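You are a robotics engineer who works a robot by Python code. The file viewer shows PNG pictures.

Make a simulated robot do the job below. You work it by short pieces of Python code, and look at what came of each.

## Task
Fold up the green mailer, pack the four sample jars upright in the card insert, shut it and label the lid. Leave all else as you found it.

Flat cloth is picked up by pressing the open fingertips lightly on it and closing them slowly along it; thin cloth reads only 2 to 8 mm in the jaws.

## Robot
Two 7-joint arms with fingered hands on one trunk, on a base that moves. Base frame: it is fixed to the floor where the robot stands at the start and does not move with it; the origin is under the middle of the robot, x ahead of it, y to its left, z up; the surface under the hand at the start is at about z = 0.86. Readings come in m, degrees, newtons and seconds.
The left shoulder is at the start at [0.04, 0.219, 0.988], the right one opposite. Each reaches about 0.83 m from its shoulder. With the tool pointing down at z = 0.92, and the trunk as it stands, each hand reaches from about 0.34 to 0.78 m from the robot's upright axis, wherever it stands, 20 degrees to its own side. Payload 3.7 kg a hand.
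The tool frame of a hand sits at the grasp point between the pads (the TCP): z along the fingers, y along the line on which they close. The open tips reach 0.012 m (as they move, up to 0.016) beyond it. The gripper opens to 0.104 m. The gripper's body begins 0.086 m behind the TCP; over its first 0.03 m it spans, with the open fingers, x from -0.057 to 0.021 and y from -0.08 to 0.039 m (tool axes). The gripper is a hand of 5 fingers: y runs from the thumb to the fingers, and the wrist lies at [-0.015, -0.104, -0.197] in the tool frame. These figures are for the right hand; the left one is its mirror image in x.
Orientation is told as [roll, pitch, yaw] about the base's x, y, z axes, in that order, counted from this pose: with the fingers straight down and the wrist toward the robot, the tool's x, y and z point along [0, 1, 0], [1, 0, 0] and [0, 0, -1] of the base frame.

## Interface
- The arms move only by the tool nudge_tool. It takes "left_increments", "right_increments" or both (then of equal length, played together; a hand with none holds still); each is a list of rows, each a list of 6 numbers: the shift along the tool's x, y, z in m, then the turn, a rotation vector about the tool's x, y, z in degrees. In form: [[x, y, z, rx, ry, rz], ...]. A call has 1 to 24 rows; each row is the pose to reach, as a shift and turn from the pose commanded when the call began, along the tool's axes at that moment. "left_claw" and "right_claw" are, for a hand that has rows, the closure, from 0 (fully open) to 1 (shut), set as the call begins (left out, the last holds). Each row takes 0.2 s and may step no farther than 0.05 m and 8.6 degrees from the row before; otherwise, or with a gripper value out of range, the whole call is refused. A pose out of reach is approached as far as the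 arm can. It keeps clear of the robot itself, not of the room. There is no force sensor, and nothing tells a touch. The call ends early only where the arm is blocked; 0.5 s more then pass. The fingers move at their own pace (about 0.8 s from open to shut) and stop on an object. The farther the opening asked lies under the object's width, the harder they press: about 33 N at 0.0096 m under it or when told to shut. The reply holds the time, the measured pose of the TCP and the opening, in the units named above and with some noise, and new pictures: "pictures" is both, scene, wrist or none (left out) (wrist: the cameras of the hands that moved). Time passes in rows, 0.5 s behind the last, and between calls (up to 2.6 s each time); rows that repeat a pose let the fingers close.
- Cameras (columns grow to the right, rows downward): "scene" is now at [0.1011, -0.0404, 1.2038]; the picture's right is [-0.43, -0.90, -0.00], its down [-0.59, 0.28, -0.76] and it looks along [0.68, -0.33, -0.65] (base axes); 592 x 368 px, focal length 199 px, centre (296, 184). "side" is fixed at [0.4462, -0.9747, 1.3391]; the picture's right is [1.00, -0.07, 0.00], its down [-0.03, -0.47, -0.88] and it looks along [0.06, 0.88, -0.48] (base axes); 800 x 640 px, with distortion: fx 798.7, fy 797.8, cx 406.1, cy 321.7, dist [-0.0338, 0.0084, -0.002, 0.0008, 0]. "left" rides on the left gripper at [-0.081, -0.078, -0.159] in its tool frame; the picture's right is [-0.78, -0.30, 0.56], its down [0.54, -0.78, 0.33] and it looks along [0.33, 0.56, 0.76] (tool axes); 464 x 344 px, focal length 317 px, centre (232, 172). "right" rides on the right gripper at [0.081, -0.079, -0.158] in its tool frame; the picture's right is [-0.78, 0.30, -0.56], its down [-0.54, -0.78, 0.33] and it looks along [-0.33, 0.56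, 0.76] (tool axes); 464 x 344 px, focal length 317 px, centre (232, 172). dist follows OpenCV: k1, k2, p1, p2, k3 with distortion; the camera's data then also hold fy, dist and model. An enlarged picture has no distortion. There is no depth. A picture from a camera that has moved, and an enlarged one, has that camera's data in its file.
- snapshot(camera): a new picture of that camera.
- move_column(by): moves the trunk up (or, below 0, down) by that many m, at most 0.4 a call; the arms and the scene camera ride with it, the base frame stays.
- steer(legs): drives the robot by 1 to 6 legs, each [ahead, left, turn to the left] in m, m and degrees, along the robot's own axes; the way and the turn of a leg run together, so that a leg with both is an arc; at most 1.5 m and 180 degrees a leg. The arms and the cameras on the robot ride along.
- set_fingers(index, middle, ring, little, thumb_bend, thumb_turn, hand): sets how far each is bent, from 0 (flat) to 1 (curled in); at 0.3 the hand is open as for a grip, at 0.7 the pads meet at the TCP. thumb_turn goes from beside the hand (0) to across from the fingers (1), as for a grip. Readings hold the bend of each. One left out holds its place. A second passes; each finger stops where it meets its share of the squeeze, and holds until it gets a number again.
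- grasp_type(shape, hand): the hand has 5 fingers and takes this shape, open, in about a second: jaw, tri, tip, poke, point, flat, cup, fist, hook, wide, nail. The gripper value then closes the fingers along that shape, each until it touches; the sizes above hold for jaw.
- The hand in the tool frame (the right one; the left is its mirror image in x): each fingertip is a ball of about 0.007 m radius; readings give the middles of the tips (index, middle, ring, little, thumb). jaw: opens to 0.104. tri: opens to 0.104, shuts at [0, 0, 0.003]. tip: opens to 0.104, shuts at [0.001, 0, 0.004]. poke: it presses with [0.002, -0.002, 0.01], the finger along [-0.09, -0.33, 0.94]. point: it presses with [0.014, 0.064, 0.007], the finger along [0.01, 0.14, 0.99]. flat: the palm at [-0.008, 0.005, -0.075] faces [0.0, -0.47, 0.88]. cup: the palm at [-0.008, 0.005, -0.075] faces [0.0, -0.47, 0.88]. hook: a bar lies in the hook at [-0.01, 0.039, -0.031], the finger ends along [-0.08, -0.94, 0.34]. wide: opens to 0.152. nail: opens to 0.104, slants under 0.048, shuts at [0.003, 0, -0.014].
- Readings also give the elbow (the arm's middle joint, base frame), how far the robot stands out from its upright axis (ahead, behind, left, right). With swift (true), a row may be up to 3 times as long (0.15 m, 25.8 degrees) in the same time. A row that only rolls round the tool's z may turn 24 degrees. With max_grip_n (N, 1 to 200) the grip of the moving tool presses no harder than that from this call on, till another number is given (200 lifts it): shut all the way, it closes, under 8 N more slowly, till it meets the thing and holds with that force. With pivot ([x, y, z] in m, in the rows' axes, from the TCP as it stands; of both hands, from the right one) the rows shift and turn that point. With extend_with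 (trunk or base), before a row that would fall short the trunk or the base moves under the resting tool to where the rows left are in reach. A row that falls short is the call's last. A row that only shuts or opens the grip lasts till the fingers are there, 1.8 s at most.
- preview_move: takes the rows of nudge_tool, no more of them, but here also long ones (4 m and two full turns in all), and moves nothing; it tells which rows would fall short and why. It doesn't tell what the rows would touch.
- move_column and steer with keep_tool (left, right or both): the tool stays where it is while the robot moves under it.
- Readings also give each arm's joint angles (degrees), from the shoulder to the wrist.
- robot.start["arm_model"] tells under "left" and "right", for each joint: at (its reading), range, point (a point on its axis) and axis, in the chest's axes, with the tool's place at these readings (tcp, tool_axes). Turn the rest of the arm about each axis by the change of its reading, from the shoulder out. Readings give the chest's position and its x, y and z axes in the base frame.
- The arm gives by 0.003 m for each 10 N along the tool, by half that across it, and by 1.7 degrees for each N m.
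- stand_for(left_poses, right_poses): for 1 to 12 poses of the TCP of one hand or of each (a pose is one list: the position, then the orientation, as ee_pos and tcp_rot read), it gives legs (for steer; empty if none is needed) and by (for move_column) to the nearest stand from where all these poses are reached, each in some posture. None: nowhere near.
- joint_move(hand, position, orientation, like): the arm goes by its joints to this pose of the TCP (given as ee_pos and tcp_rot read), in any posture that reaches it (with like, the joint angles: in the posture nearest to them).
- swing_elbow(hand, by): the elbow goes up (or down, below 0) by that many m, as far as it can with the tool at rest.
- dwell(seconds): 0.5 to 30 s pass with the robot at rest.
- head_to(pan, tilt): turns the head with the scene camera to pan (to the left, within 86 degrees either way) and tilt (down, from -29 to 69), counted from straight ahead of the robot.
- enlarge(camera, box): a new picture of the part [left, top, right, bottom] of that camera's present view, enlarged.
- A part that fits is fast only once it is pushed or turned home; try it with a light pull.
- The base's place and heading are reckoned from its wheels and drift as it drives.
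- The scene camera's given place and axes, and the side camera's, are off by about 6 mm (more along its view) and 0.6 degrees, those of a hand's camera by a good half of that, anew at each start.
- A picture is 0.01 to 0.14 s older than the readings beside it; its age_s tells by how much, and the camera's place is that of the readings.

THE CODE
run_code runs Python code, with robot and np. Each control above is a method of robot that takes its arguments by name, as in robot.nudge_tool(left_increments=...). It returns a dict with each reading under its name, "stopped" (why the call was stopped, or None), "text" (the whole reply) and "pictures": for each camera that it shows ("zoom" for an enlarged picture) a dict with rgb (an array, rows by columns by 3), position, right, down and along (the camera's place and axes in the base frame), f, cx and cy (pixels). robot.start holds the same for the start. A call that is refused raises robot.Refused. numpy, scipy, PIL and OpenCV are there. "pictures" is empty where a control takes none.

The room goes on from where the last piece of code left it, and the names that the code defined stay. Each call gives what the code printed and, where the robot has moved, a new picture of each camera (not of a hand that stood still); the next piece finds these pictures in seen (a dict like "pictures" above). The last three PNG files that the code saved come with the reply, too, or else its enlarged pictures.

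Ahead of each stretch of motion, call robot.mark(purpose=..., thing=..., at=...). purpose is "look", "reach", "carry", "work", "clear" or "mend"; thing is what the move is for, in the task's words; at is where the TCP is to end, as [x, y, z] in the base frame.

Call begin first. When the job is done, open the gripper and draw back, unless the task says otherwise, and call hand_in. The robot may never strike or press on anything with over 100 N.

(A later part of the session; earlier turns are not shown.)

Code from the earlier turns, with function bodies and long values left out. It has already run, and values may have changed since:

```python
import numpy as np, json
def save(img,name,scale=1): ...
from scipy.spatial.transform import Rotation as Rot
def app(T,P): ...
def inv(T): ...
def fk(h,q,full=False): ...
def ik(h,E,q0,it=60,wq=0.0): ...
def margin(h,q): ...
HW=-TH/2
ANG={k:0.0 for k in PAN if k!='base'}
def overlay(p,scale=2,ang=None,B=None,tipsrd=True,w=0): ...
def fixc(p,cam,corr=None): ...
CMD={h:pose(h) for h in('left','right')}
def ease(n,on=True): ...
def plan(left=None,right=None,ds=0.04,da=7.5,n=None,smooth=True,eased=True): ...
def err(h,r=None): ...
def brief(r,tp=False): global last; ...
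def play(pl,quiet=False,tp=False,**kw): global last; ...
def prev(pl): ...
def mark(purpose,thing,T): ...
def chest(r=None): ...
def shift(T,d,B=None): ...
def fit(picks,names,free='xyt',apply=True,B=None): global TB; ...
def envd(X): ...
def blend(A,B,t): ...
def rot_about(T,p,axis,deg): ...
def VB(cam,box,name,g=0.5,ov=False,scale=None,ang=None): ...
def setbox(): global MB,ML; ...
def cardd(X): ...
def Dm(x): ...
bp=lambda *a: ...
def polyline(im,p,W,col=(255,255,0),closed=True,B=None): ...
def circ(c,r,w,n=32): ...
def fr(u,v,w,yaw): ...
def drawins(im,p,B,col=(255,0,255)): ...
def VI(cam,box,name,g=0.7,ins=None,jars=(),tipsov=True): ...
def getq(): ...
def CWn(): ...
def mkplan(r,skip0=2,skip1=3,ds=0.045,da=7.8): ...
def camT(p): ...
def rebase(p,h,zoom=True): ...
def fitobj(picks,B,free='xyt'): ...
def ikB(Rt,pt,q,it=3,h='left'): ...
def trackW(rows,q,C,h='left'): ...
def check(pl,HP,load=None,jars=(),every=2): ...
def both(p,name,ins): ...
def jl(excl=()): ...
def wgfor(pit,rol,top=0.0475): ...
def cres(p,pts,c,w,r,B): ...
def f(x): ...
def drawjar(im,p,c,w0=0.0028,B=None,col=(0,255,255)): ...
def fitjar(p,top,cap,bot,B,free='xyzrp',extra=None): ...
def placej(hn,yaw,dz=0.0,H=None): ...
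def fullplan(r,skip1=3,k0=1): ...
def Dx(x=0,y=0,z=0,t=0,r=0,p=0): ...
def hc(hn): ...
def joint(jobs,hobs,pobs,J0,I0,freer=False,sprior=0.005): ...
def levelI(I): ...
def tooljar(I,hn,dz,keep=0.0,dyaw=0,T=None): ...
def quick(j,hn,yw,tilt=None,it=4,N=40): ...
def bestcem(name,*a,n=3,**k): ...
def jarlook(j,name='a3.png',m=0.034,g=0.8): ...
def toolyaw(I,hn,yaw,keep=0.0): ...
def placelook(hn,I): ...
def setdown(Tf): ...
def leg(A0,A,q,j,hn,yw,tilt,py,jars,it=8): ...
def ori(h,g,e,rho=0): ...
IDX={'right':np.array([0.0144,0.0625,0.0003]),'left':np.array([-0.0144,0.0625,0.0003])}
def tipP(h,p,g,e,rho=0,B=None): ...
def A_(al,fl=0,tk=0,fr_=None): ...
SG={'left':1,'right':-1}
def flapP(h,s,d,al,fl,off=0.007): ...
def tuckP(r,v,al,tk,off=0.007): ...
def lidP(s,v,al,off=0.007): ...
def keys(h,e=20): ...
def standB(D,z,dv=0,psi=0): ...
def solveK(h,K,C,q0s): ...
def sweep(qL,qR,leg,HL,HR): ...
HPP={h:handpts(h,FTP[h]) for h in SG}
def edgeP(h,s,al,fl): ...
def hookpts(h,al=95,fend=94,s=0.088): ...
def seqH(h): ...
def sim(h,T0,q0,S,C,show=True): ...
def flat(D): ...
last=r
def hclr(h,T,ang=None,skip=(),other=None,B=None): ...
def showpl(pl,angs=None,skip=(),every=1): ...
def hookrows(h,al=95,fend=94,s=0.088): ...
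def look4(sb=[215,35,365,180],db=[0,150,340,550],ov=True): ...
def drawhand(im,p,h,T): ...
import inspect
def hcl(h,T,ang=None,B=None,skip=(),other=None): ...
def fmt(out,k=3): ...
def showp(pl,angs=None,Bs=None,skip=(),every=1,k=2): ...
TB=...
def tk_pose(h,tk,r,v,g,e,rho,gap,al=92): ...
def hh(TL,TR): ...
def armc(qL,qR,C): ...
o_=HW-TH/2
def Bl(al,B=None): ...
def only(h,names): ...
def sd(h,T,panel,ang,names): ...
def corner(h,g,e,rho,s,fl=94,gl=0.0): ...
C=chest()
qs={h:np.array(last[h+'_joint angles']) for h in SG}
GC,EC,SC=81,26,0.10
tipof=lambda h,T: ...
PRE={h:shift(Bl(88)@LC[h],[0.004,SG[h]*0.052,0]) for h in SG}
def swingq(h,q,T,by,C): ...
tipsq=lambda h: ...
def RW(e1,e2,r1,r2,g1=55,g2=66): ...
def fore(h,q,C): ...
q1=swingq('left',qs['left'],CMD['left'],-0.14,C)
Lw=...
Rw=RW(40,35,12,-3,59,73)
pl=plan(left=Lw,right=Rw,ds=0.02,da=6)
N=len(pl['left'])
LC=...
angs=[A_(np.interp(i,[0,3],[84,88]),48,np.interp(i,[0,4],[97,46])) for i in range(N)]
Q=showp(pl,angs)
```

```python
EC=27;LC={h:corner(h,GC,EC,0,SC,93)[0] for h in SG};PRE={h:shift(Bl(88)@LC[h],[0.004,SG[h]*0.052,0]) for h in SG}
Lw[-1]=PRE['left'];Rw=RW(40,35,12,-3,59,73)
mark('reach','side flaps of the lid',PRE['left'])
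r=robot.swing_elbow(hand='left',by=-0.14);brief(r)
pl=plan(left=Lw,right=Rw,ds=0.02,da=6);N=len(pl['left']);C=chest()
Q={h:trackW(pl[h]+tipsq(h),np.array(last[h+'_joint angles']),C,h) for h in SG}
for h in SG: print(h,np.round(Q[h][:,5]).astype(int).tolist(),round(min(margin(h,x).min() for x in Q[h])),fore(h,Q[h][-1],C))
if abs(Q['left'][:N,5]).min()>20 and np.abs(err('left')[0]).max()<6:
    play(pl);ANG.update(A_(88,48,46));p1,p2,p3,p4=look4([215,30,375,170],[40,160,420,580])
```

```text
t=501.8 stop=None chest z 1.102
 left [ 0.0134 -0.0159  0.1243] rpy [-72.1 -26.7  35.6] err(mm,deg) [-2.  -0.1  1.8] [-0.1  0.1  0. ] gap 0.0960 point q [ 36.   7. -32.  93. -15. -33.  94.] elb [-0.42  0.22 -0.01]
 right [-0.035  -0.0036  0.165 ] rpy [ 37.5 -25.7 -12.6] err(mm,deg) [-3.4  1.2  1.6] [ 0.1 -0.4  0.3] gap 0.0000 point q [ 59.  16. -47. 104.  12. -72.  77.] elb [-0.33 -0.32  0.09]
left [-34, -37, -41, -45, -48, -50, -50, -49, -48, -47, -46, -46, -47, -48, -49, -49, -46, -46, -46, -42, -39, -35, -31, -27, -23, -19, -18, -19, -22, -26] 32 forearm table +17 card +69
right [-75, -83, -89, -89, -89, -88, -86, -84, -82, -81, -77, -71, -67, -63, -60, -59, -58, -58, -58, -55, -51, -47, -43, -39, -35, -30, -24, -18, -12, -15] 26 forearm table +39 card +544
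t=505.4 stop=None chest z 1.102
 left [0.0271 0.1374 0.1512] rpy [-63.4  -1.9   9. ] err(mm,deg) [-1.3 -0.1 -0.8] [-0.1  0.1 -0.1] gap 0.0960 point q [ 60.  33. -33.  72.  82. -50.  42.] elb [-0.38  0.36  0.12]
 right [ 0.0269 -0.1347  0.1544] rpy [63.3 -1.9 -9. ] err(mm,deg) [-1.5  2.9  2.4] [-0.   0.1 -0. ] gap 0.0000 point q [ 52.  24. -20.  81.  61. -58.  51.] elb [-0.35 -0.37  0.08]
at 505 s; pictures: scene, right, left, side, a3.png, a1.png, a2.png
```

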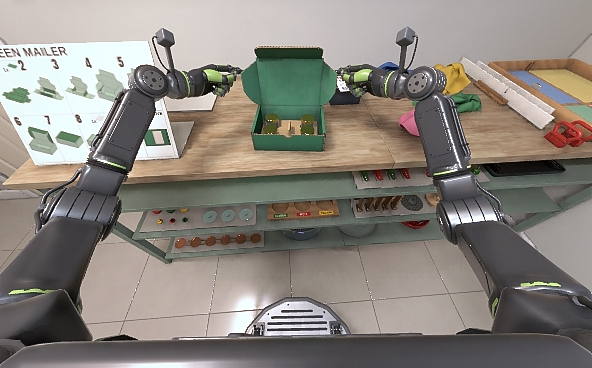

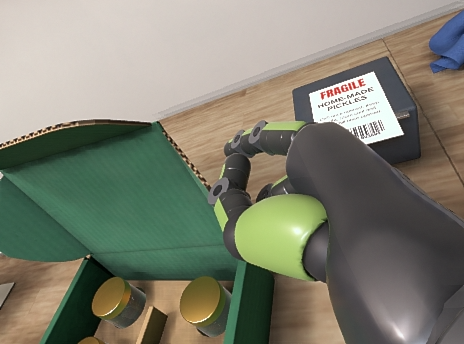

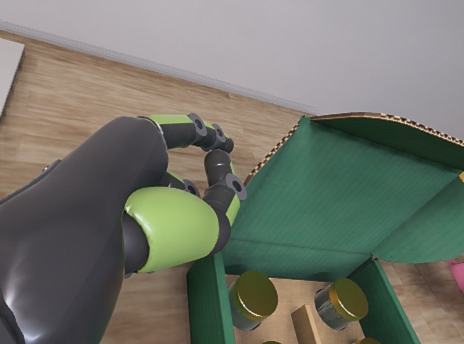

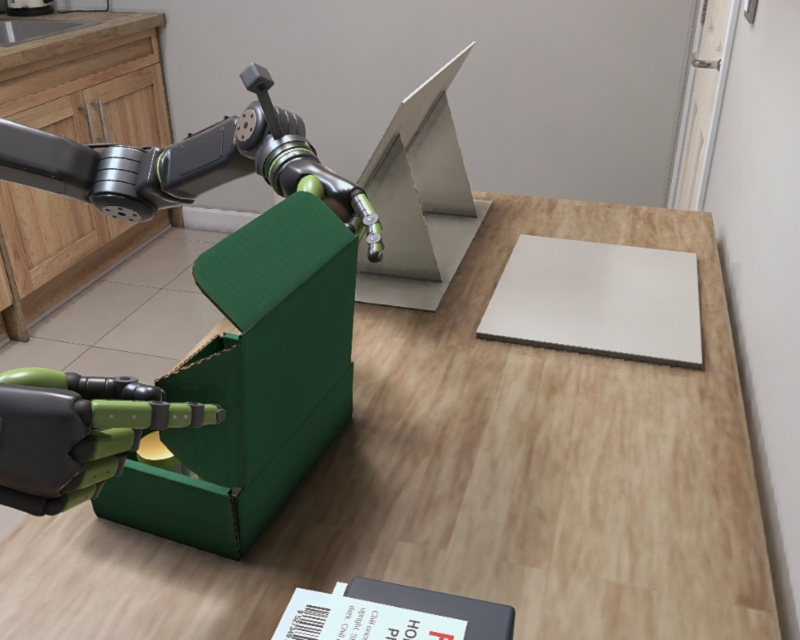

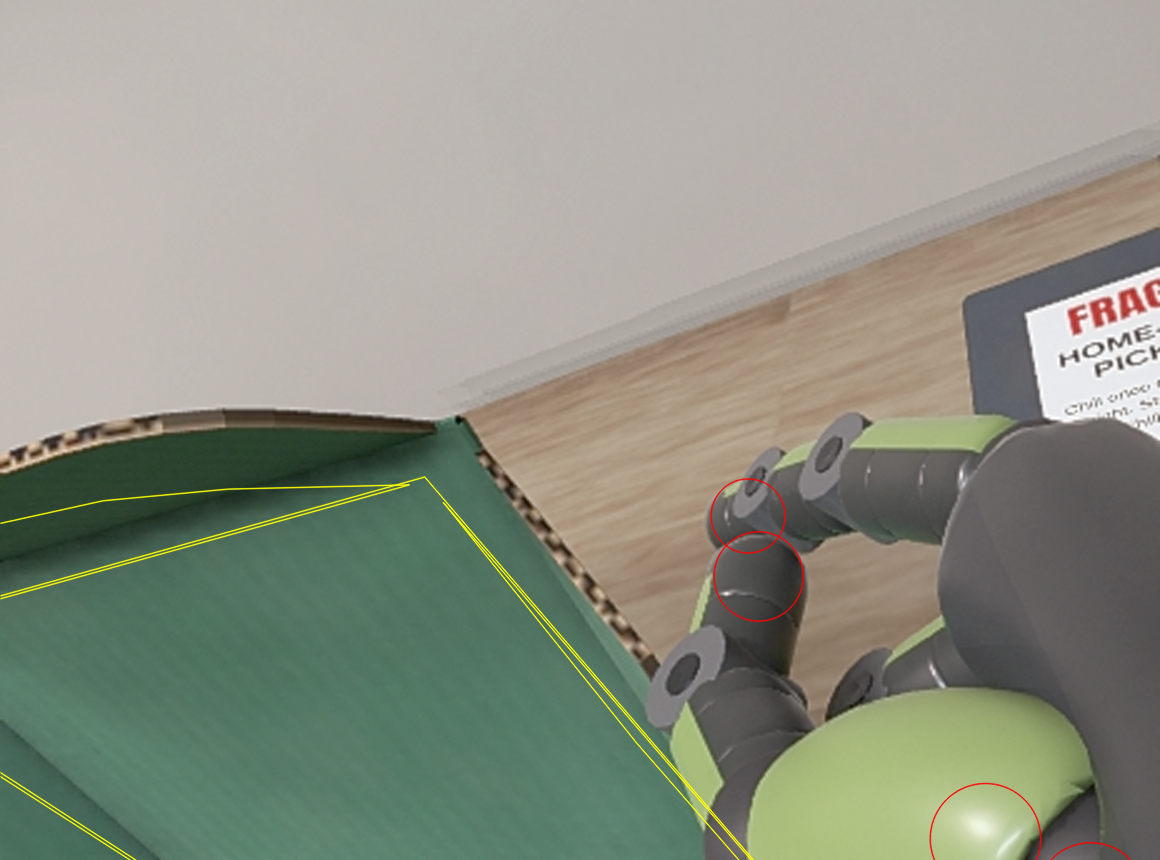

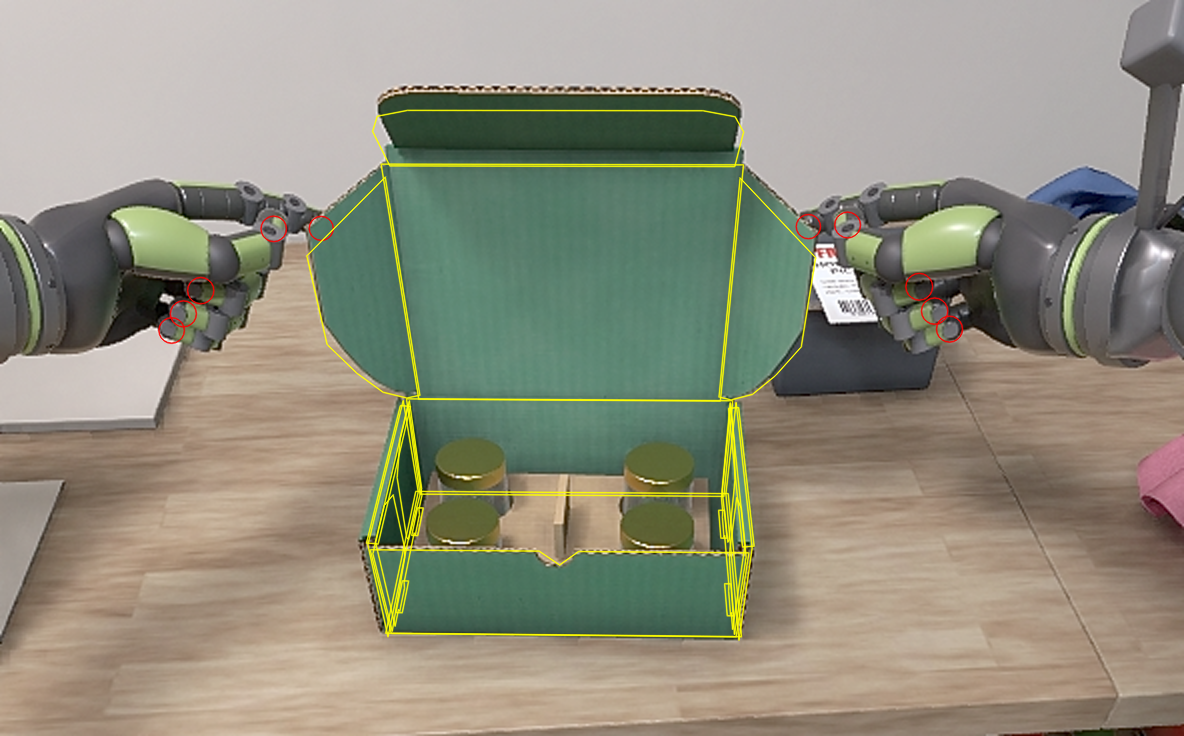

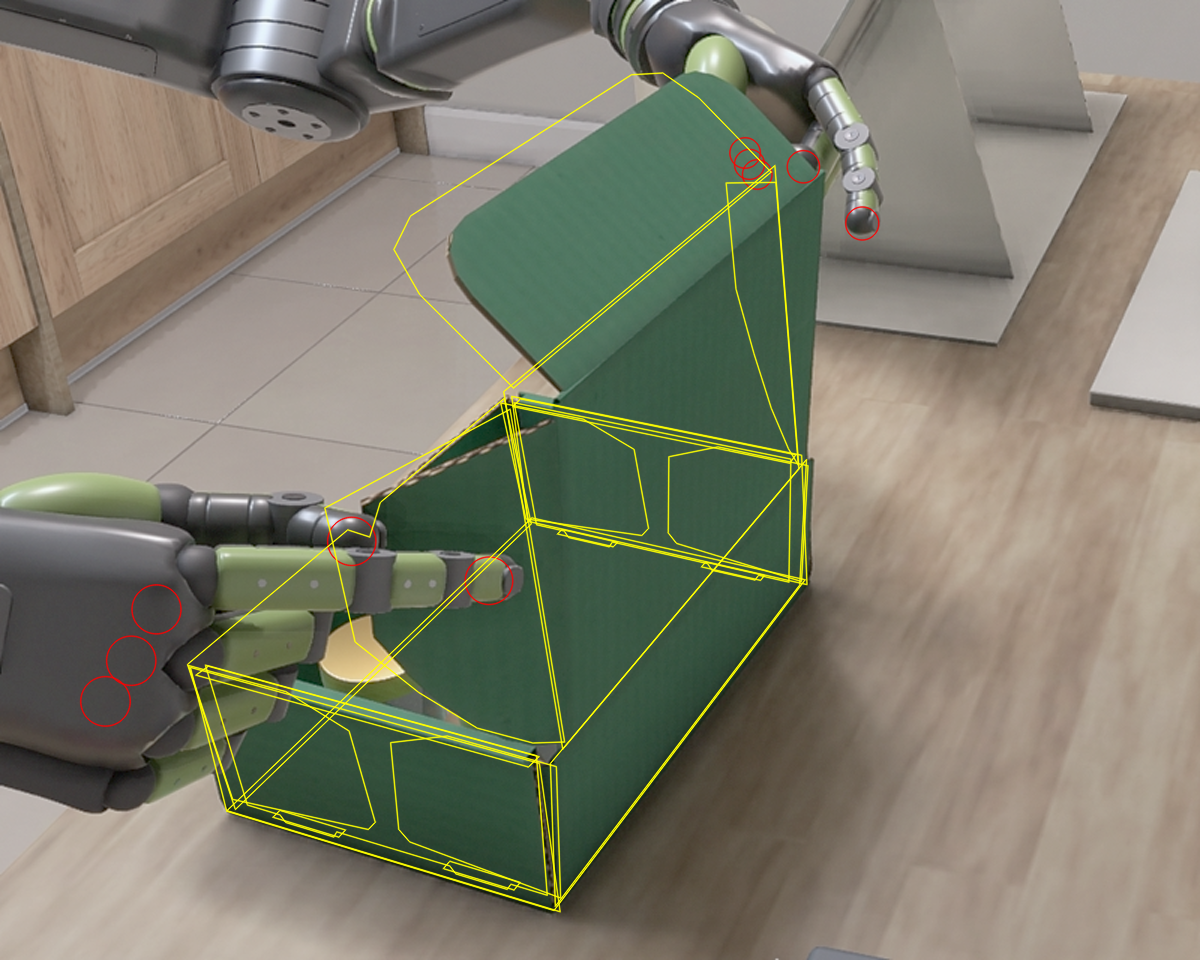

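```python
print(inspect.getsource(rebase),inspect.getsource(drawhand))
picks=[(p2,215,793,'swR',-0.0732,-0.1081,o_),(p2,543,770,'swR',0.0732,-0.1768,o_),(p2,553,908,'swR',0.0732,-0.1081,o_),(p2,812,461,'bw',0.1399,0.1051,o_),(p2,824,172,'lid',0.2796,0.0971,o_),(p2,558,400,'lid',0.2796,-0.0971,HW),(p2,362,502,'lfR',0.2523,-0.1561,HW),
(p1,386,148,'lid',0.2796,0.0971,HW),(p1,743,150,'lid',0.2796,-0.0971,HW),(p1,307,236,'lfL',0.2523,0.1561,HW),(p1,817,240,'lfR',0.2523,-0.1561,HW),(p1,748,549,'fw',-0.1397,-0.1051,HW),(p1,366,545,'fw',-0.1397,0.1051,HW),(p1,412,90,'tuck',0.3416,0.0707,HW),(p1,705,90,'tuck',0.3416,-0.0707,HW)][1:]
T_,a_=fit(picks,['lid','lfL','lfR','tuck'],apply=True);setbox()
def HV(h,box,name,scale=2.5,g=0.7,ang=None):
    p=fixc(robot.enlarge(camera=h,box=[int(x) for x in box])['pictures']['zoom'],h);p['scale']=scale;p=rebase(p,h) or p
    p['rgb']=(255*(p['rgb']/255.)**g).astype(np.uint8);save(overlay(p,scale,ang,None),name);return p
p3=HV('left',[170,90,464,344],'a.png');p4=HV('right',[0,90,300,344],'a3.png');p1=VB('scene',[225,40,355,160],'a1.png',0.7,True)
```

```text
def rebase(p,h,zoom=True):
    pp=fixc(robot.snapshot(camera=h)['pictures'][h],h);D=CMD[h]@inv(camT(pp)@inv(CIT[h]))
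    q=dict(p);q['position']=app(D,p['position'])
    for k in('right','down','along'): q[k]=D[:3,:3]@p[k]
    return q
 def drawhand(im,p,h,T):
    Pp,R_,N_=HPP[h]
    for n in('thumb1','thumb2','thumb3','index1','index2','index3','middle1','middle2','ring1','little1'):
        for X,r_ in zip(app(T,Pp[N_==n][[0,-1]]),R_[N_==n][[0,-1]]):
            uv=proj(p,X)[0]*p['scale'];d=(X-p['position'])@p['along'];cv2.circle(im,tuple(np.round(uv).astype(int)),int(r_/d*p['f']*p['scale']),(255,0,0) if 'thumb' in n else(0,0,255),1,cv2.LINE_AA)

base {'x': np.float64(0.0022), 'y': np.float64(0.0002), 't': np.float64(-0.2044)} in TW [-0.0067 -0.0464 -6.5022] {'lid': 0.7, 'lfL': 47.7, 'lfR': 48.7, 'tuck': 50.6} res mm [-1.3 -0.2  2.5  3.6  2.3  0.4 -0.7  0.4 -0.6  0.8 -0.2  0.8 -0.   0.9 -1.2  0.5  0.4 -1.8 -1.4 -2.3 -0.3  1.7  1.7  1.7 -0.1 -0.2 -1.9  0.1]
at 505 s; pictures: a.png, a3.png, a1.png
```

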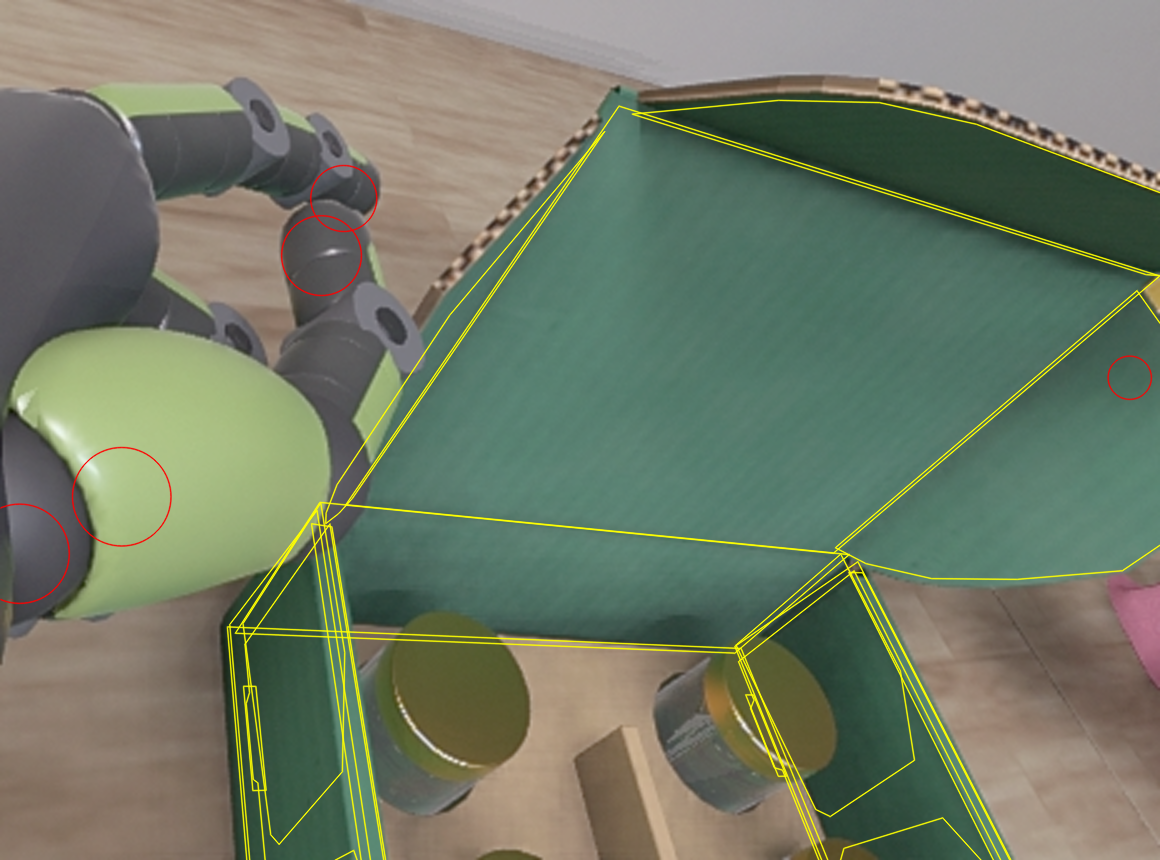

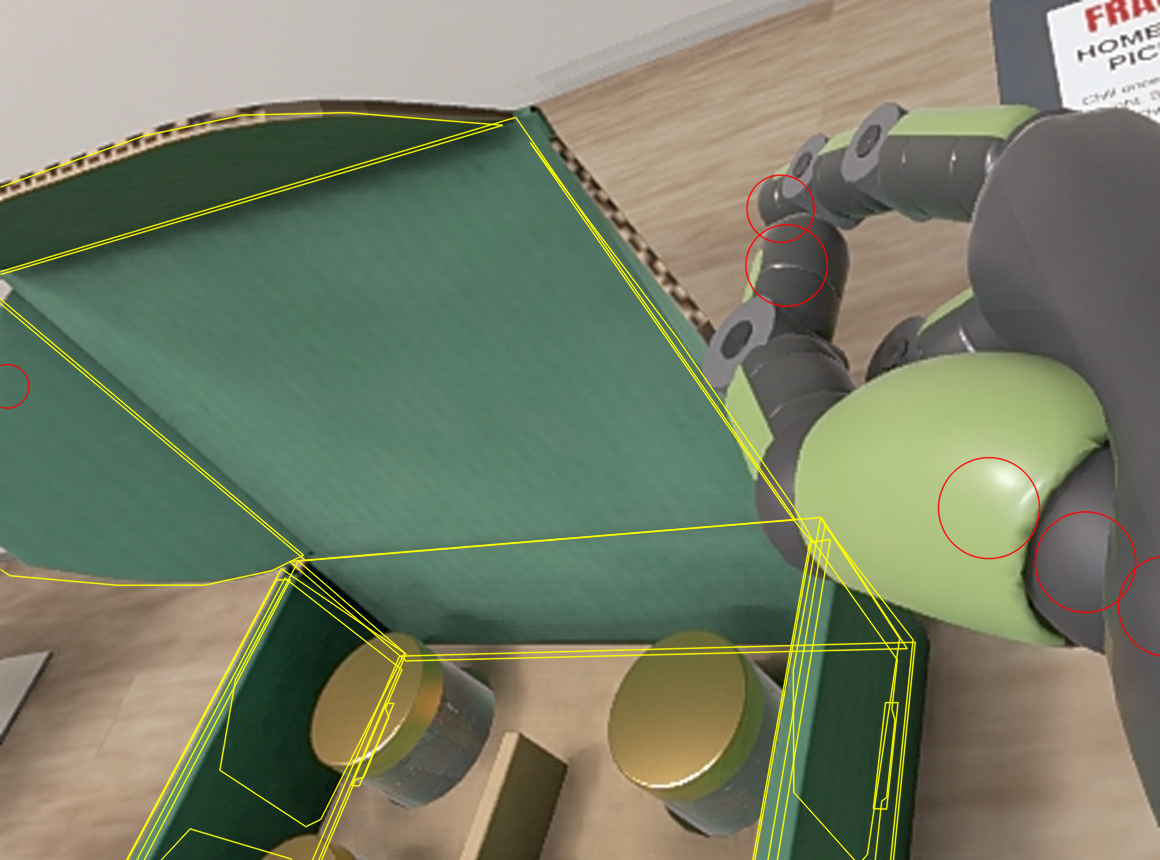

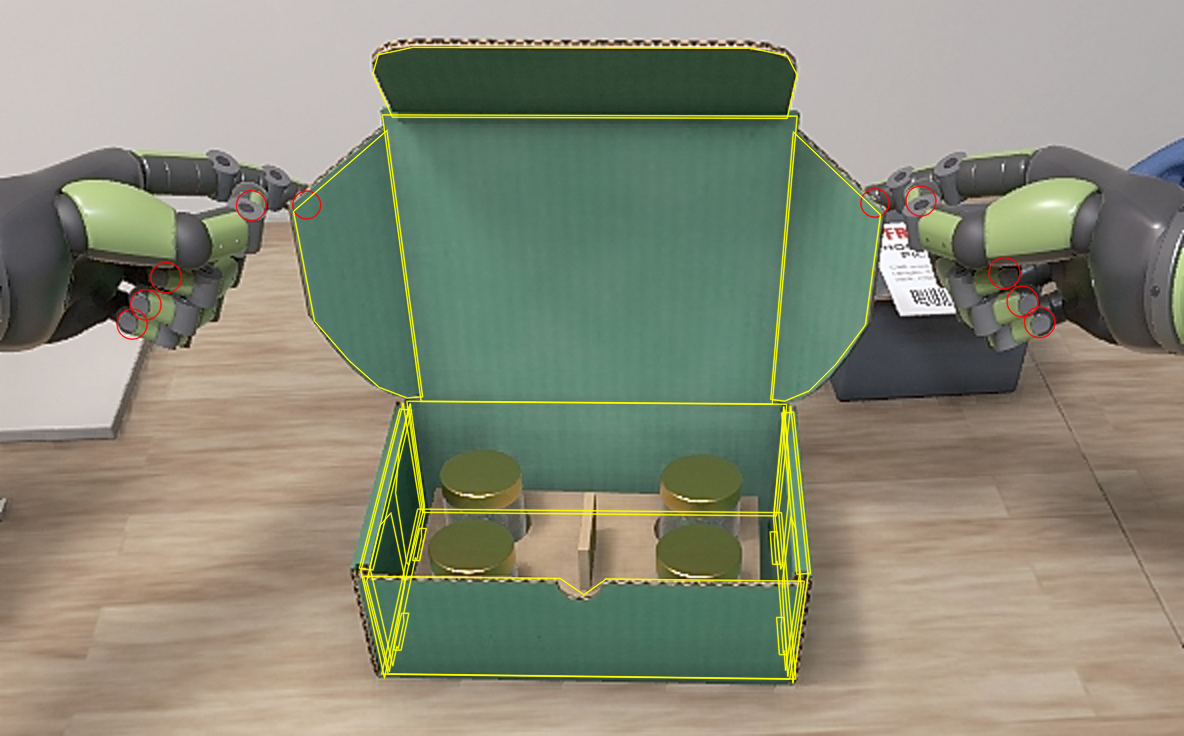

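```python
OFF={'left':np.array([0.001,0,0.]),'right':np.array([0.001,-0.002,-0.0015])}
def hold(h,al,d=(0,0,0)):
    B=Bl(al);return shift(shift(B@LC[h],[d[0],SG[h]*d[1],d[2]],B),OFF[h])
W={h:[hold(h,94.3,(0.004,0.036,0)),hold(h,94.3,(0.004,0.018,0)),hold(h,94.3,(0.001,0,0))] for h in SG}
pl=plan(left=W['left'],right=W['right'],ds=0.007,da=3);N=len(pl['left'])
Q=showp(pl,[A_(94.3,48,50)]*N,skip=['thumb1','thumb2','thumb3','middle1','middle2','middle3','ring1','ring2','ring3','little1','little2','little3','palm'],every=3)
mark('work','fold the side flaps of the lid',pl['left'][-1]);play(pl)
ANG.update(A_(94.3,93,50));p3=HV('left',[130,70,464,344],'a.png');p4=HV('right',[0,70,334,344],'a3.png');p1=VB('scene',[225,40,355,160],'a1.png',0.7,True)
```

```text
0 l [0.091 0.139 0.167] mg55 J6 -51 lfL:index3+27 lid:index3+35 | r [ 0.092 -0.139  0.167] mg47 J6 -58 lfR:index3+27 lid:index3+35 | 
3 l [0.103 0.123 0.165] mg52 J6 -55 lfL:index3+23 lid:index3+24 | r [ 0.103 -0.124  0.163] mg44 J6 -62 lfR:index3+24 lid:index3+25 | 
6 l [0.102 0.103 0.165] mg51 J6 -54 lfL:index3+10 lid:index3+10 | r [ 0.102 -0.104  0.163] mg43 J6 -61 lid:index3+11 lfR:index3+11 | 
9 l [0.1   0.089 0.165] mg50 J6 -54 lfL:index2+1 lid:index2+1 | r [ 0.1   -0.091  0.164] mg42 J6 -61 lfR:index2+2 lid:index3+3 | 
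{'left': array([ 65,  27, -38,  68,  76, -54,  51]), 'right': array([ 58,  19, -24,  75,  57, -61,  57])}
t=507.9 stop=None chest z 1.102
 left [0.0382 0.087  0.1568] rpy [-62.6   4.6   9.6] err(mm,deg) [ 2.1  1.4 -0.5] [-0.3  0.3  0.6] gap 0.0002 point q [ 66.  28. -39.  69.  77. -53.  52.] elb [-0.35  0.33  0.14]
 right [ 0.0348 -0.0871  0.1564] rpy [62.3  4.3 -9. ] err(mm,deg) [-1.3  0.5  0.6] [-0.   0.1 -0. ] gap 0.0000 point q [ 58.  19. -25.  76.  57. -61.  59.] elb [-0.33 -0.34  0.09]
at 508 s; pictures: scene, right, left, side, a.png, a3.png, a1.png
```

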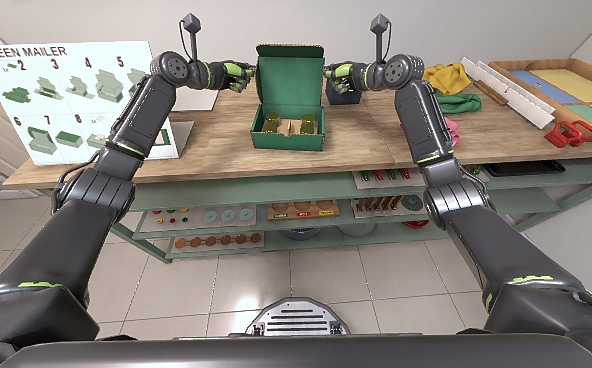

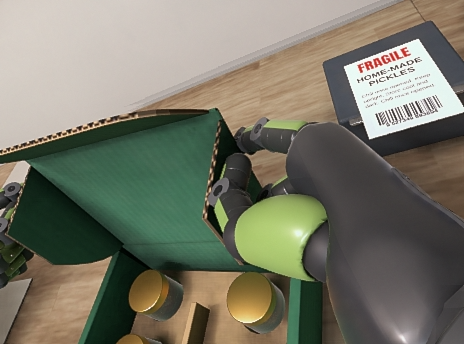

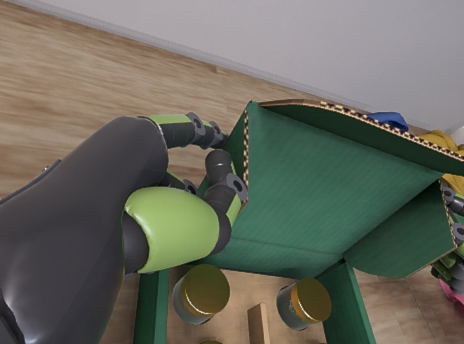

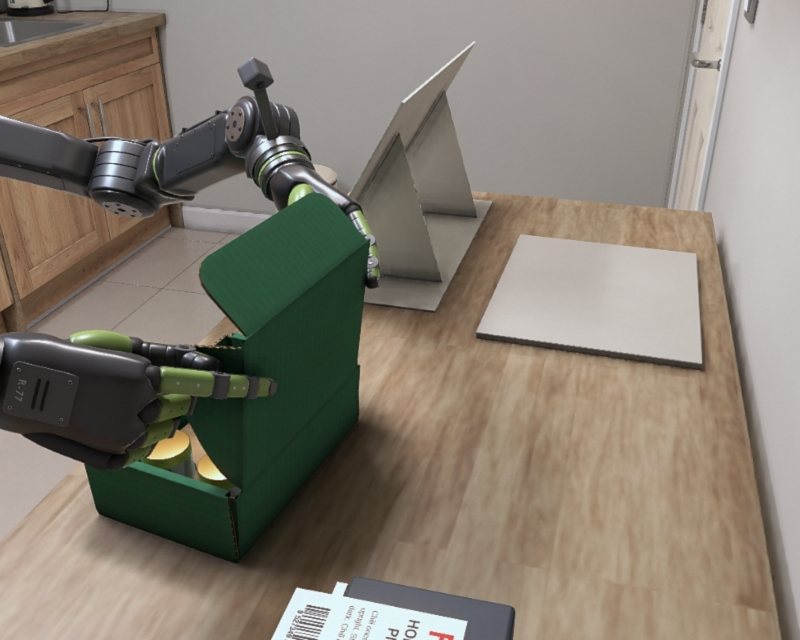

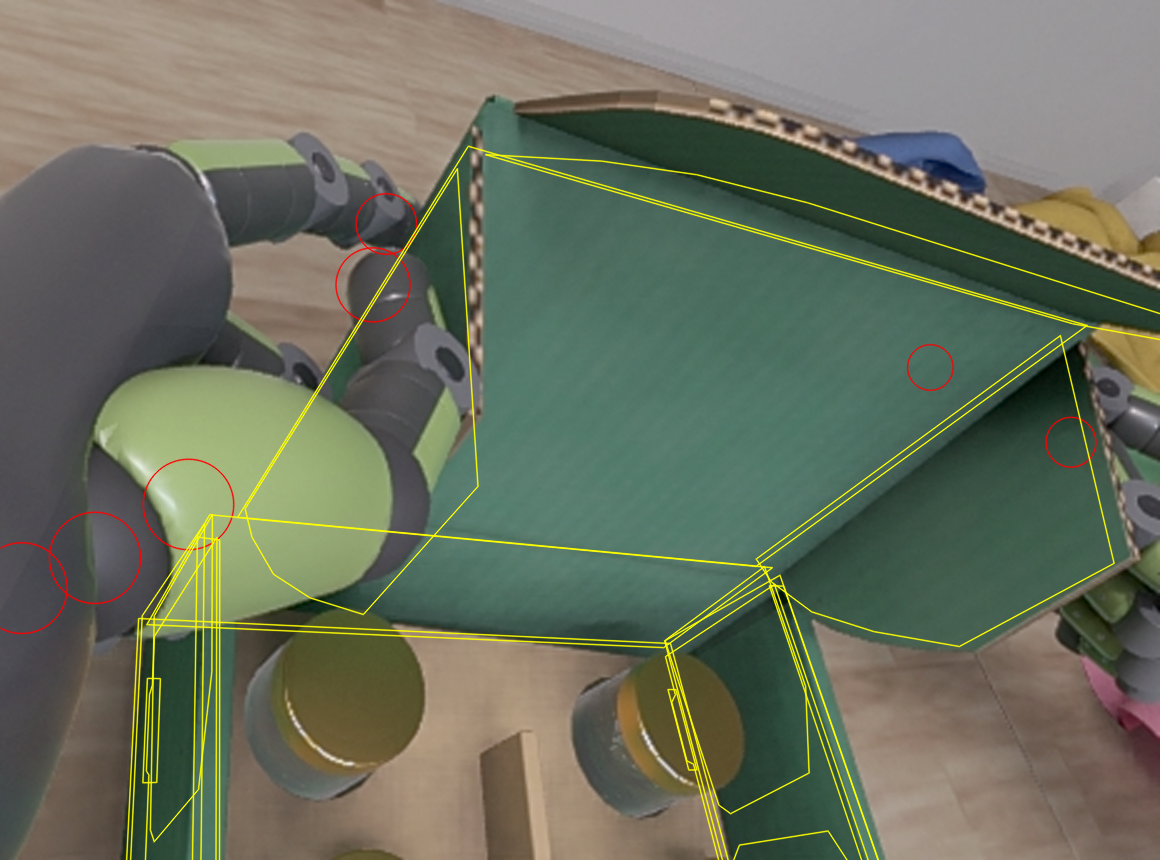

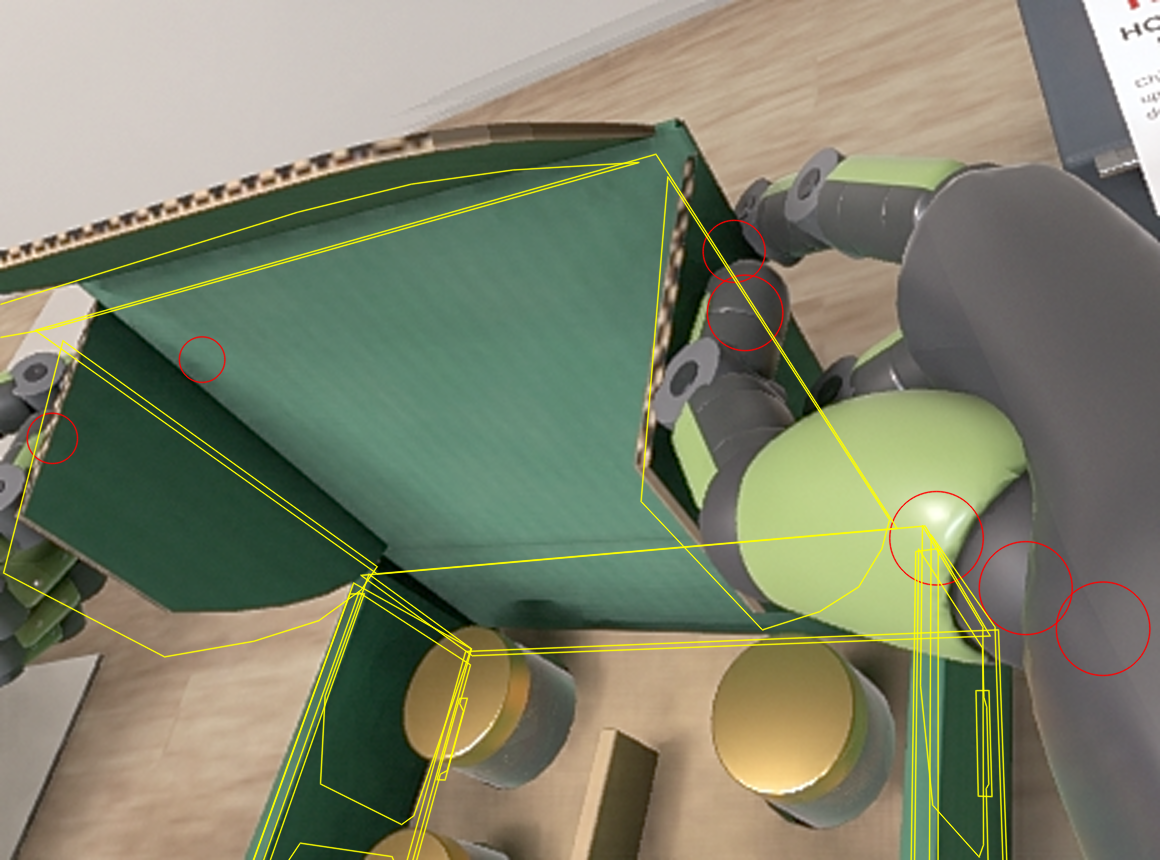

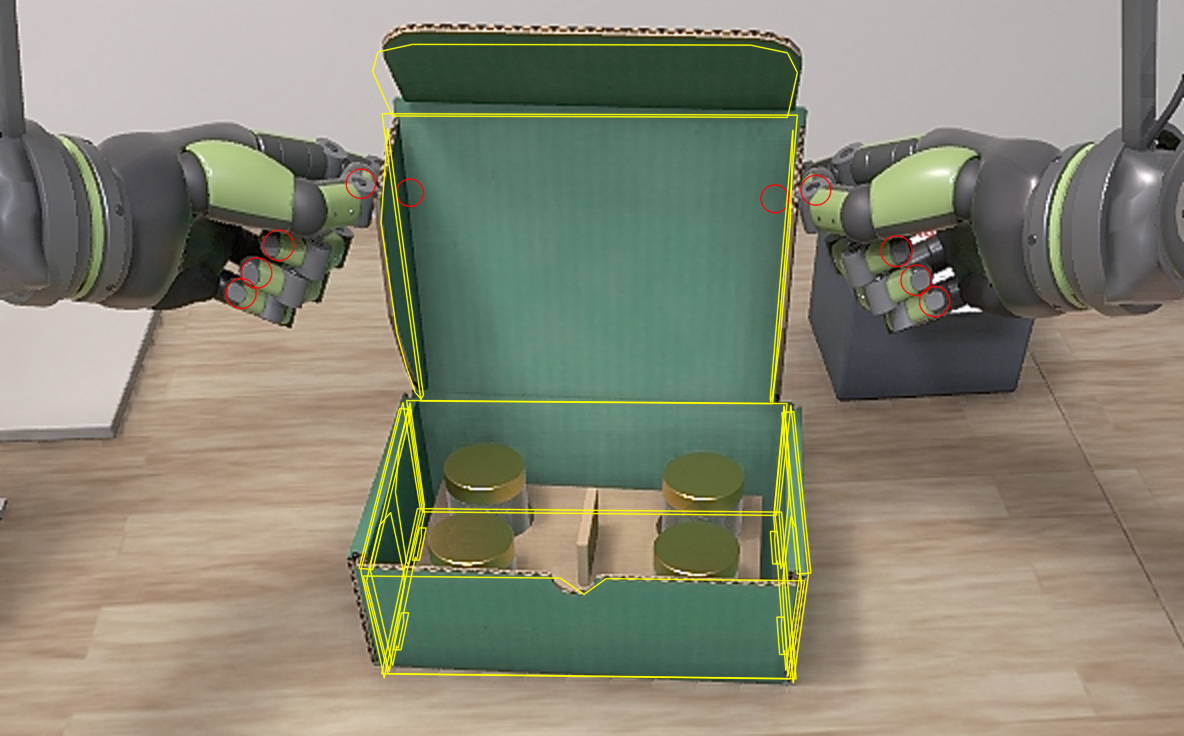

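```python
picks=[(p1,396,98,'lid',0.2796,0.0971,HW),(p1,806,108,'lid',0.2796,-0.0971,HW),(p1,358,563,'fw',-0.1397,0.1051,HW),(p1,800,583,'fw',-0.1397,-0.1051,HW),(p1,378,664,'fw',-0.0717,0.1051,o_),(p1,792,683,'fw',-0.0717,-0.1051,o_),
(p3,490,97,'lid',0.2796,0.0971,o_),(p3,478,412,'lfL',0.2523,0.1561,HW),(p3,1135,557,'lfR',0.2523,-0.1561,HW),(p3,975,648,'lfR',0.2022,-0.1561,HW),
(p4,680,121,'lid',0.2796,-0.0971,o_),(p4,640,467,'lfR',0.2523,-0.1561,HW),(p4,760,610,'lfR',0.2022,-0.1561,HW),(p4,18,517,'lfL',0.2523,0.1561,HW),(p4,170,611,'lfL',0.2022,0.1561,HW)]
T_,a_=fit(picks,['lid','lfL','lfR'],apply=True);setbox()
for h in SG: print(h,np.round(tipof(h,CMD[h]),4),fmt(hcl(h,CMD[h]),3),last[h+'_bend'],last[h+'_fingertips'])
p3=HV('left',[130,70,464,344],'a.png');p4=HV('right',[0,70,334,344],'a3.png');p2=VB('side',[70,180,400,570],'a2.png',0.6,True)
```

```text
base {'x': np.float64(0.0036), 'y': np.float64(-0.0003), 't': np.float64(-2.9032)} in TW [-0.0032 -0.0471 -9.4055] {'lid': -1.9, 'lfL': 91.5, 'lfR': 93.5} res mm [ 0.9  1.6  0.2  1.4  0.   1.3 -1.6  0.7  2.7  0.8 -4.6  0.7 -2.8 -0.4 -1.8 -0.1 -3.9 -3.  -1.8 -3.1  1.4  0.2  2.1  0.8  1.8  1.1  1.1  0.4  0.7  0.9]
left [0.0915 0.0937 0.1652] lid:index3-7 lfL:index3-7 tuck:index2+29 [0.26, 1.0, 1.0, 1.0, 0.99, 0.87] [[-0.0131, 0.0656, -0.0008], [0.01, -0.0076, -0.057], [0.0248, -0.0101, -0.0631], [0.0367, -0.0098, -0.0673], [-0.0179, 0.0308, -0.0274]]
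right [ 0.1006 -0.0853  0.1637] lid:index2-3 lfR:index2-2 tuck:index2+26 [0.28, 1.0, 1.0, 1.0, 0.99, 0.87] [[0.0136, 0.0634, -0.0001], [-0.01, -0.0072, -0.0575], [-0.025, -0.0086, -0.0619], [-0.0367, -0.0102, -0.0669], [0.0179, 0.0308, -0.0262]]
at 508 s; pictures: a.png, a3.png, a2.png
```

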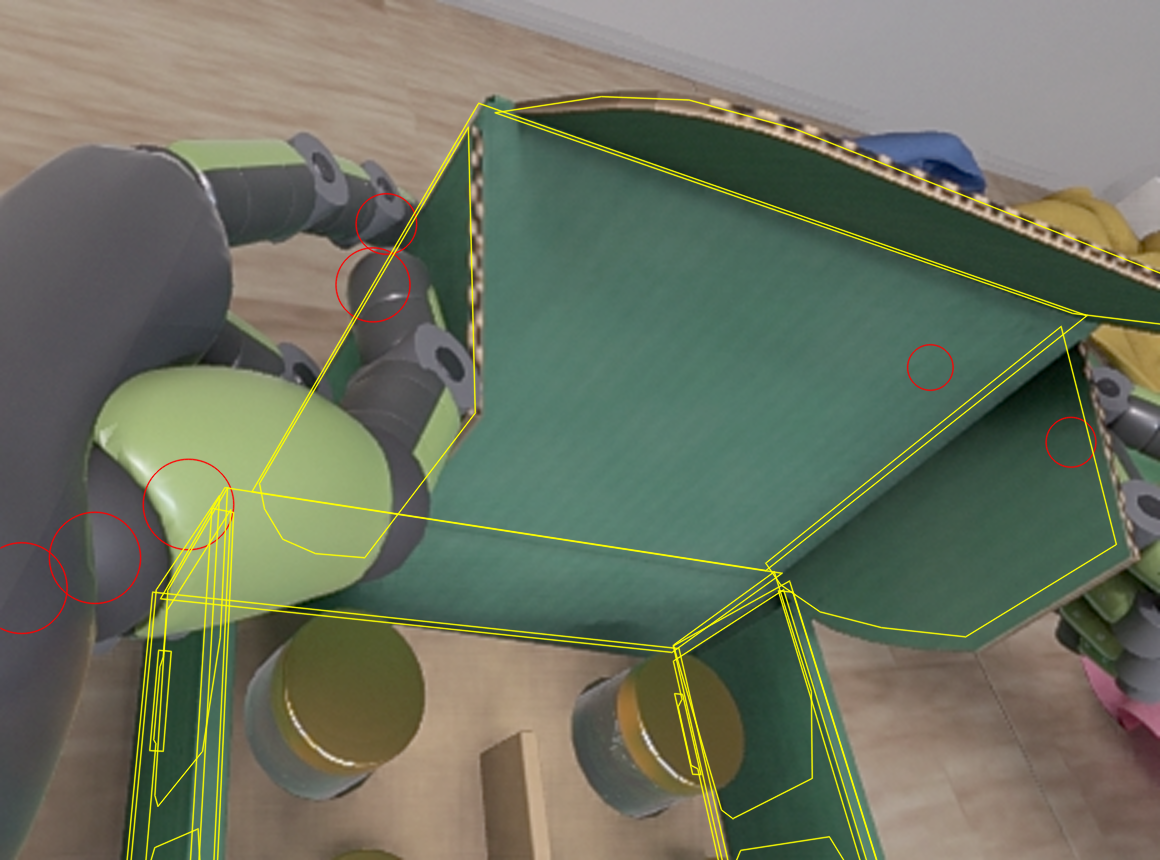

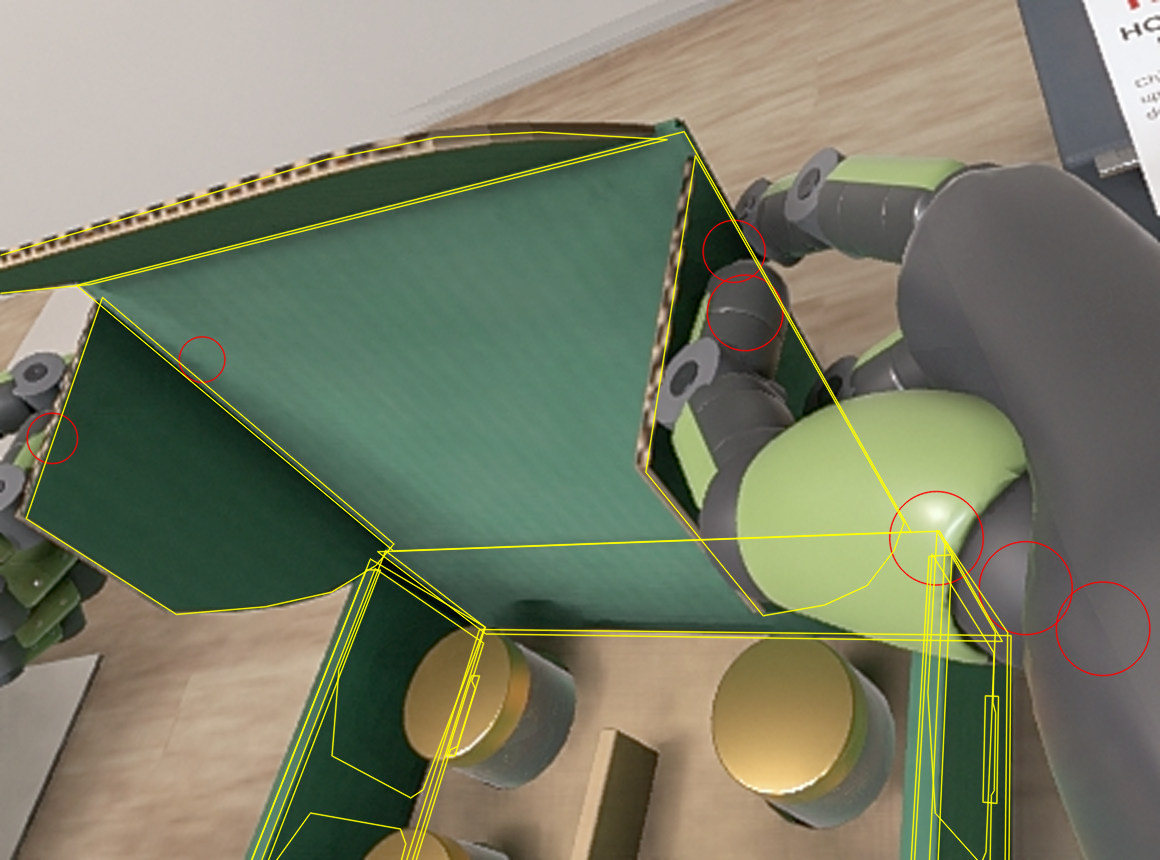

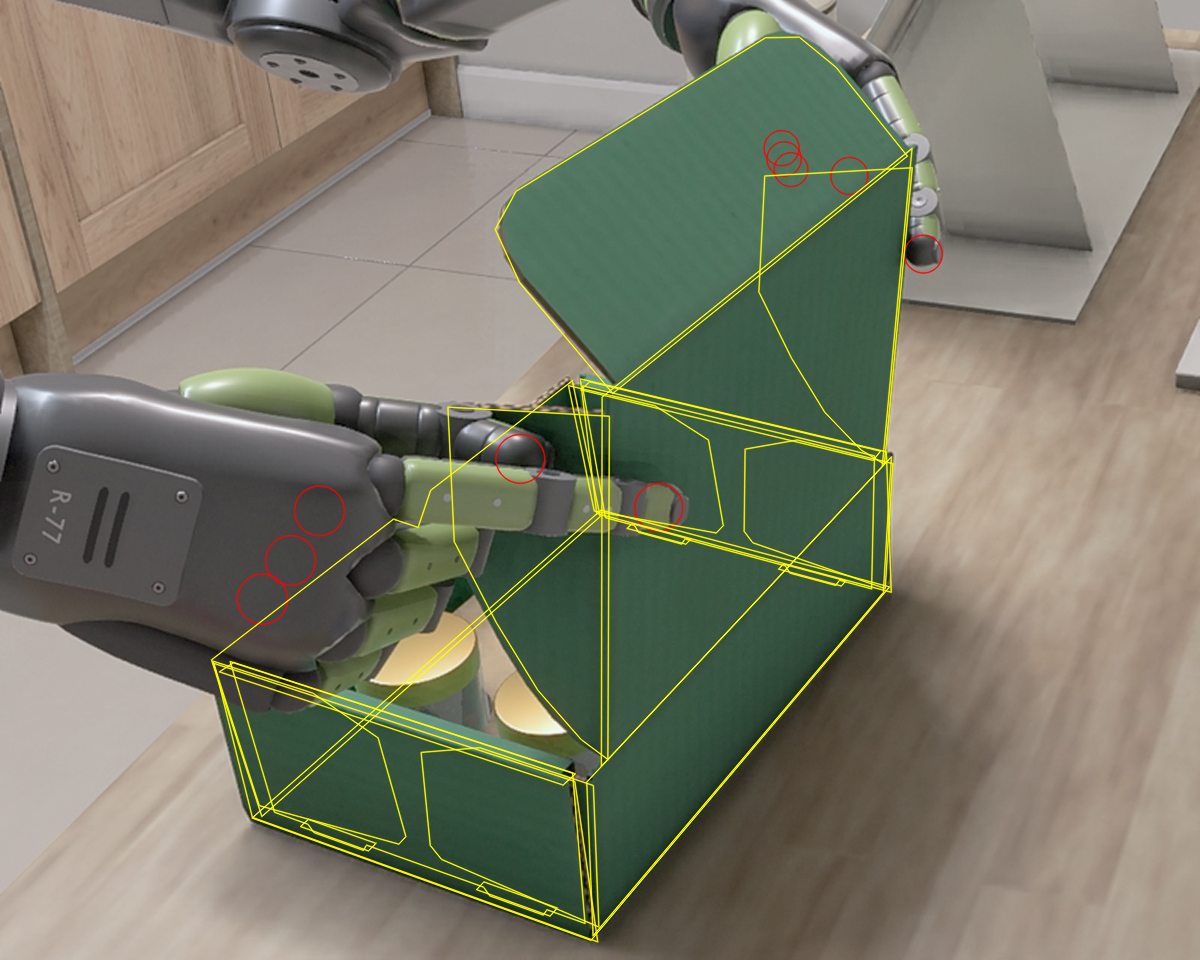

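```python
AL0=95-ANG['lid']
def thumbIP(h,T): return app(inv(TB)@T,HPP[h][0][HPP[h][2]=='thumb3'][0])
LH0={h:inv(Bl(AL0))@CMD[h] for h in SG}
LH1={h:inv(Bl(AL0))@rot_about(CMD[h],thumbIP(h,CMD[h]),(0,0,1),a) for h,a in(('left',-3.5),('right',-1.5))}
LH1['left']=inv(Bl(AL0))@shift(Bl(AL0)@LH1['left'],[0.0015,-0.001,0])
for h in SG: print(h,np.round(app(LH0[h],IDX[h]),4),np.round(app(LH1[h],IDX[h]),4))
ALS=np.linspace(AL0,47,11)[1:]
W={h:[shift(Bl(a)@blend(LH0[h],LH1[h],min(1,(AL0-a)/20)),[0,0,-0.0015*min(1,(AL0-a)/20)]) for a in ALS] for h in SG}
pl=plan(left=W['left'],right=W['right'],ds=0.012,da=3.6);N=len(pl['left'])
als=[AL0-(AL0-47)*t for t in ease(N,True)]
Q=showp(pl,[A_(a,93,50) for a in als],skip=['index1','index2','index3','thumb2','thumb3'],every=2,k=3)
for h in SG: print(fore(h,Q[h][-1],chest()),np.round(Q[h][:,4]).astype(int))
_=prev(pl)
```

```text
left [0.0796 0.0937 0.1661] [0.0801 0.0893 0.1662]
right [ 0.0888 -0.0853  0.1658] [ 0.0893 -0.0868  0.1658]
0 l [0.089 0.093 0.165] mg51 J6 -52 lfL:middle1+20 lid:middle1+45 tuck:thumb1+65 | r [ 0.098 -0.085  0.164] mg42 J6 -59 lfR:middle1+16 lid:middle1+33 tuck:middle1+57 | 
2 l [0.077 0.092 0.166] mg53 J6 -46 lfL:middle1+20 lid:middle1+44 tuck:thumb1+65 | r [ 0.086 -0.086  0.165] mg44 J6 -53 lfR:middle1+16 lid:middle1+33 tuck:thumb1+58 | 
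4 l [0.066 0.09  0.164] mg54 J6 -40 lfL:middle1+19 lid:middle1+43 stL:little1+59 | r [ 0.075 -0.086  0.165] mg44 J6 -47 lfR:middle1+16 lid:middle1+33 tuck:thumb1+58 | 
6 l [0.054 0.089 0.162] mg54 J6 -35 lfL:middle1+19 lid:middle1+43 stL:little1+52 | r [ 0.063 -0.087  0.164] mg45 J6 -39 lfR:middle1+16 lid:middle1+34 stR:little1+53 | 
8 l [0.043 0.089 0.158] mg53 J6 -30 lfL:middle1+19 lid:middle1+43 stL:ring2+44 | r [ 0.051 -0.087  0.161] mg46 J6 -31 lfR:middle1+16 lid:middle1+34 stR:ring2+46 | 
10 l [0.032 0.089 0.153] mg50 J6 -29 lfL:middle1+19 stL:ring2+34 swL:ring2+34 | r [ 0.04  -0.087  0.158] mg48 J6 -21 lfR:middle1+16 lid:middle1+34 stR:ring2+36 | 
12 l [0.021 0.089 0.147] mg45 J6 -31 lfL:middle1+19 swL:ring2+25 stL:ring2+26 | r [ 0.029 -0.087  0.152] mg52 J6 -8 lfR:middle1+16 swR:ring2+28 stR:ring2+28 | 
14 l [0.013 0.089 0.141] mg40 J6 -36 table:wrist+9 stL:middle2+18 swL:middle2+18 | r [ 0.02  -0.087  0.147] mg55 J6 8 lfR:middle1+16 swR:ring2+21 stR:middle2+22 | 
15 l [0.011 0.089 0.14 ] mg39 J6 -37 table:wrist+4 stL:thumb1+16 swL:middle2+16 | r [ 0.018 -0.087  0.146] mg56 J6 10 lfR:middle1+16 stR:middle2+20 swR:ring2+20 | 
{'left': array([ 32,  16, -10,  76, 113, -37, -40]), 'right': array([ 41,  35, -50,  88,  65,  10,  30])}
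forearm table -1 card +46 [ 77  77  78  79  80  82  84  86  90  93  98 102 106 109 112 113]
forearm table +33 card +537 [57 56 54 53 52 51 50 50 51 52 55 58 62 66 66 65]
16 rows; every row is in reach
left fingertips at the last pose, as now bent (base frame): [[0.399, -0.278, 1.005], [0.367, -0.207, 0.951], [0.376, -0.198, 0.94], [0.386, -0.193, 0.934], [0.372, -0.247, 0.99]]
right fingertips at the last pose, as now bent (base frame): [[0.322, -0.436, 1.01], [0.247, -0.456, 0.958], [0.247, -0.469, 0.947], [0.247, -0.479, 0.94], [0.282, -0.436, 0.996]]
at 508 s; pictures: scene, side
```

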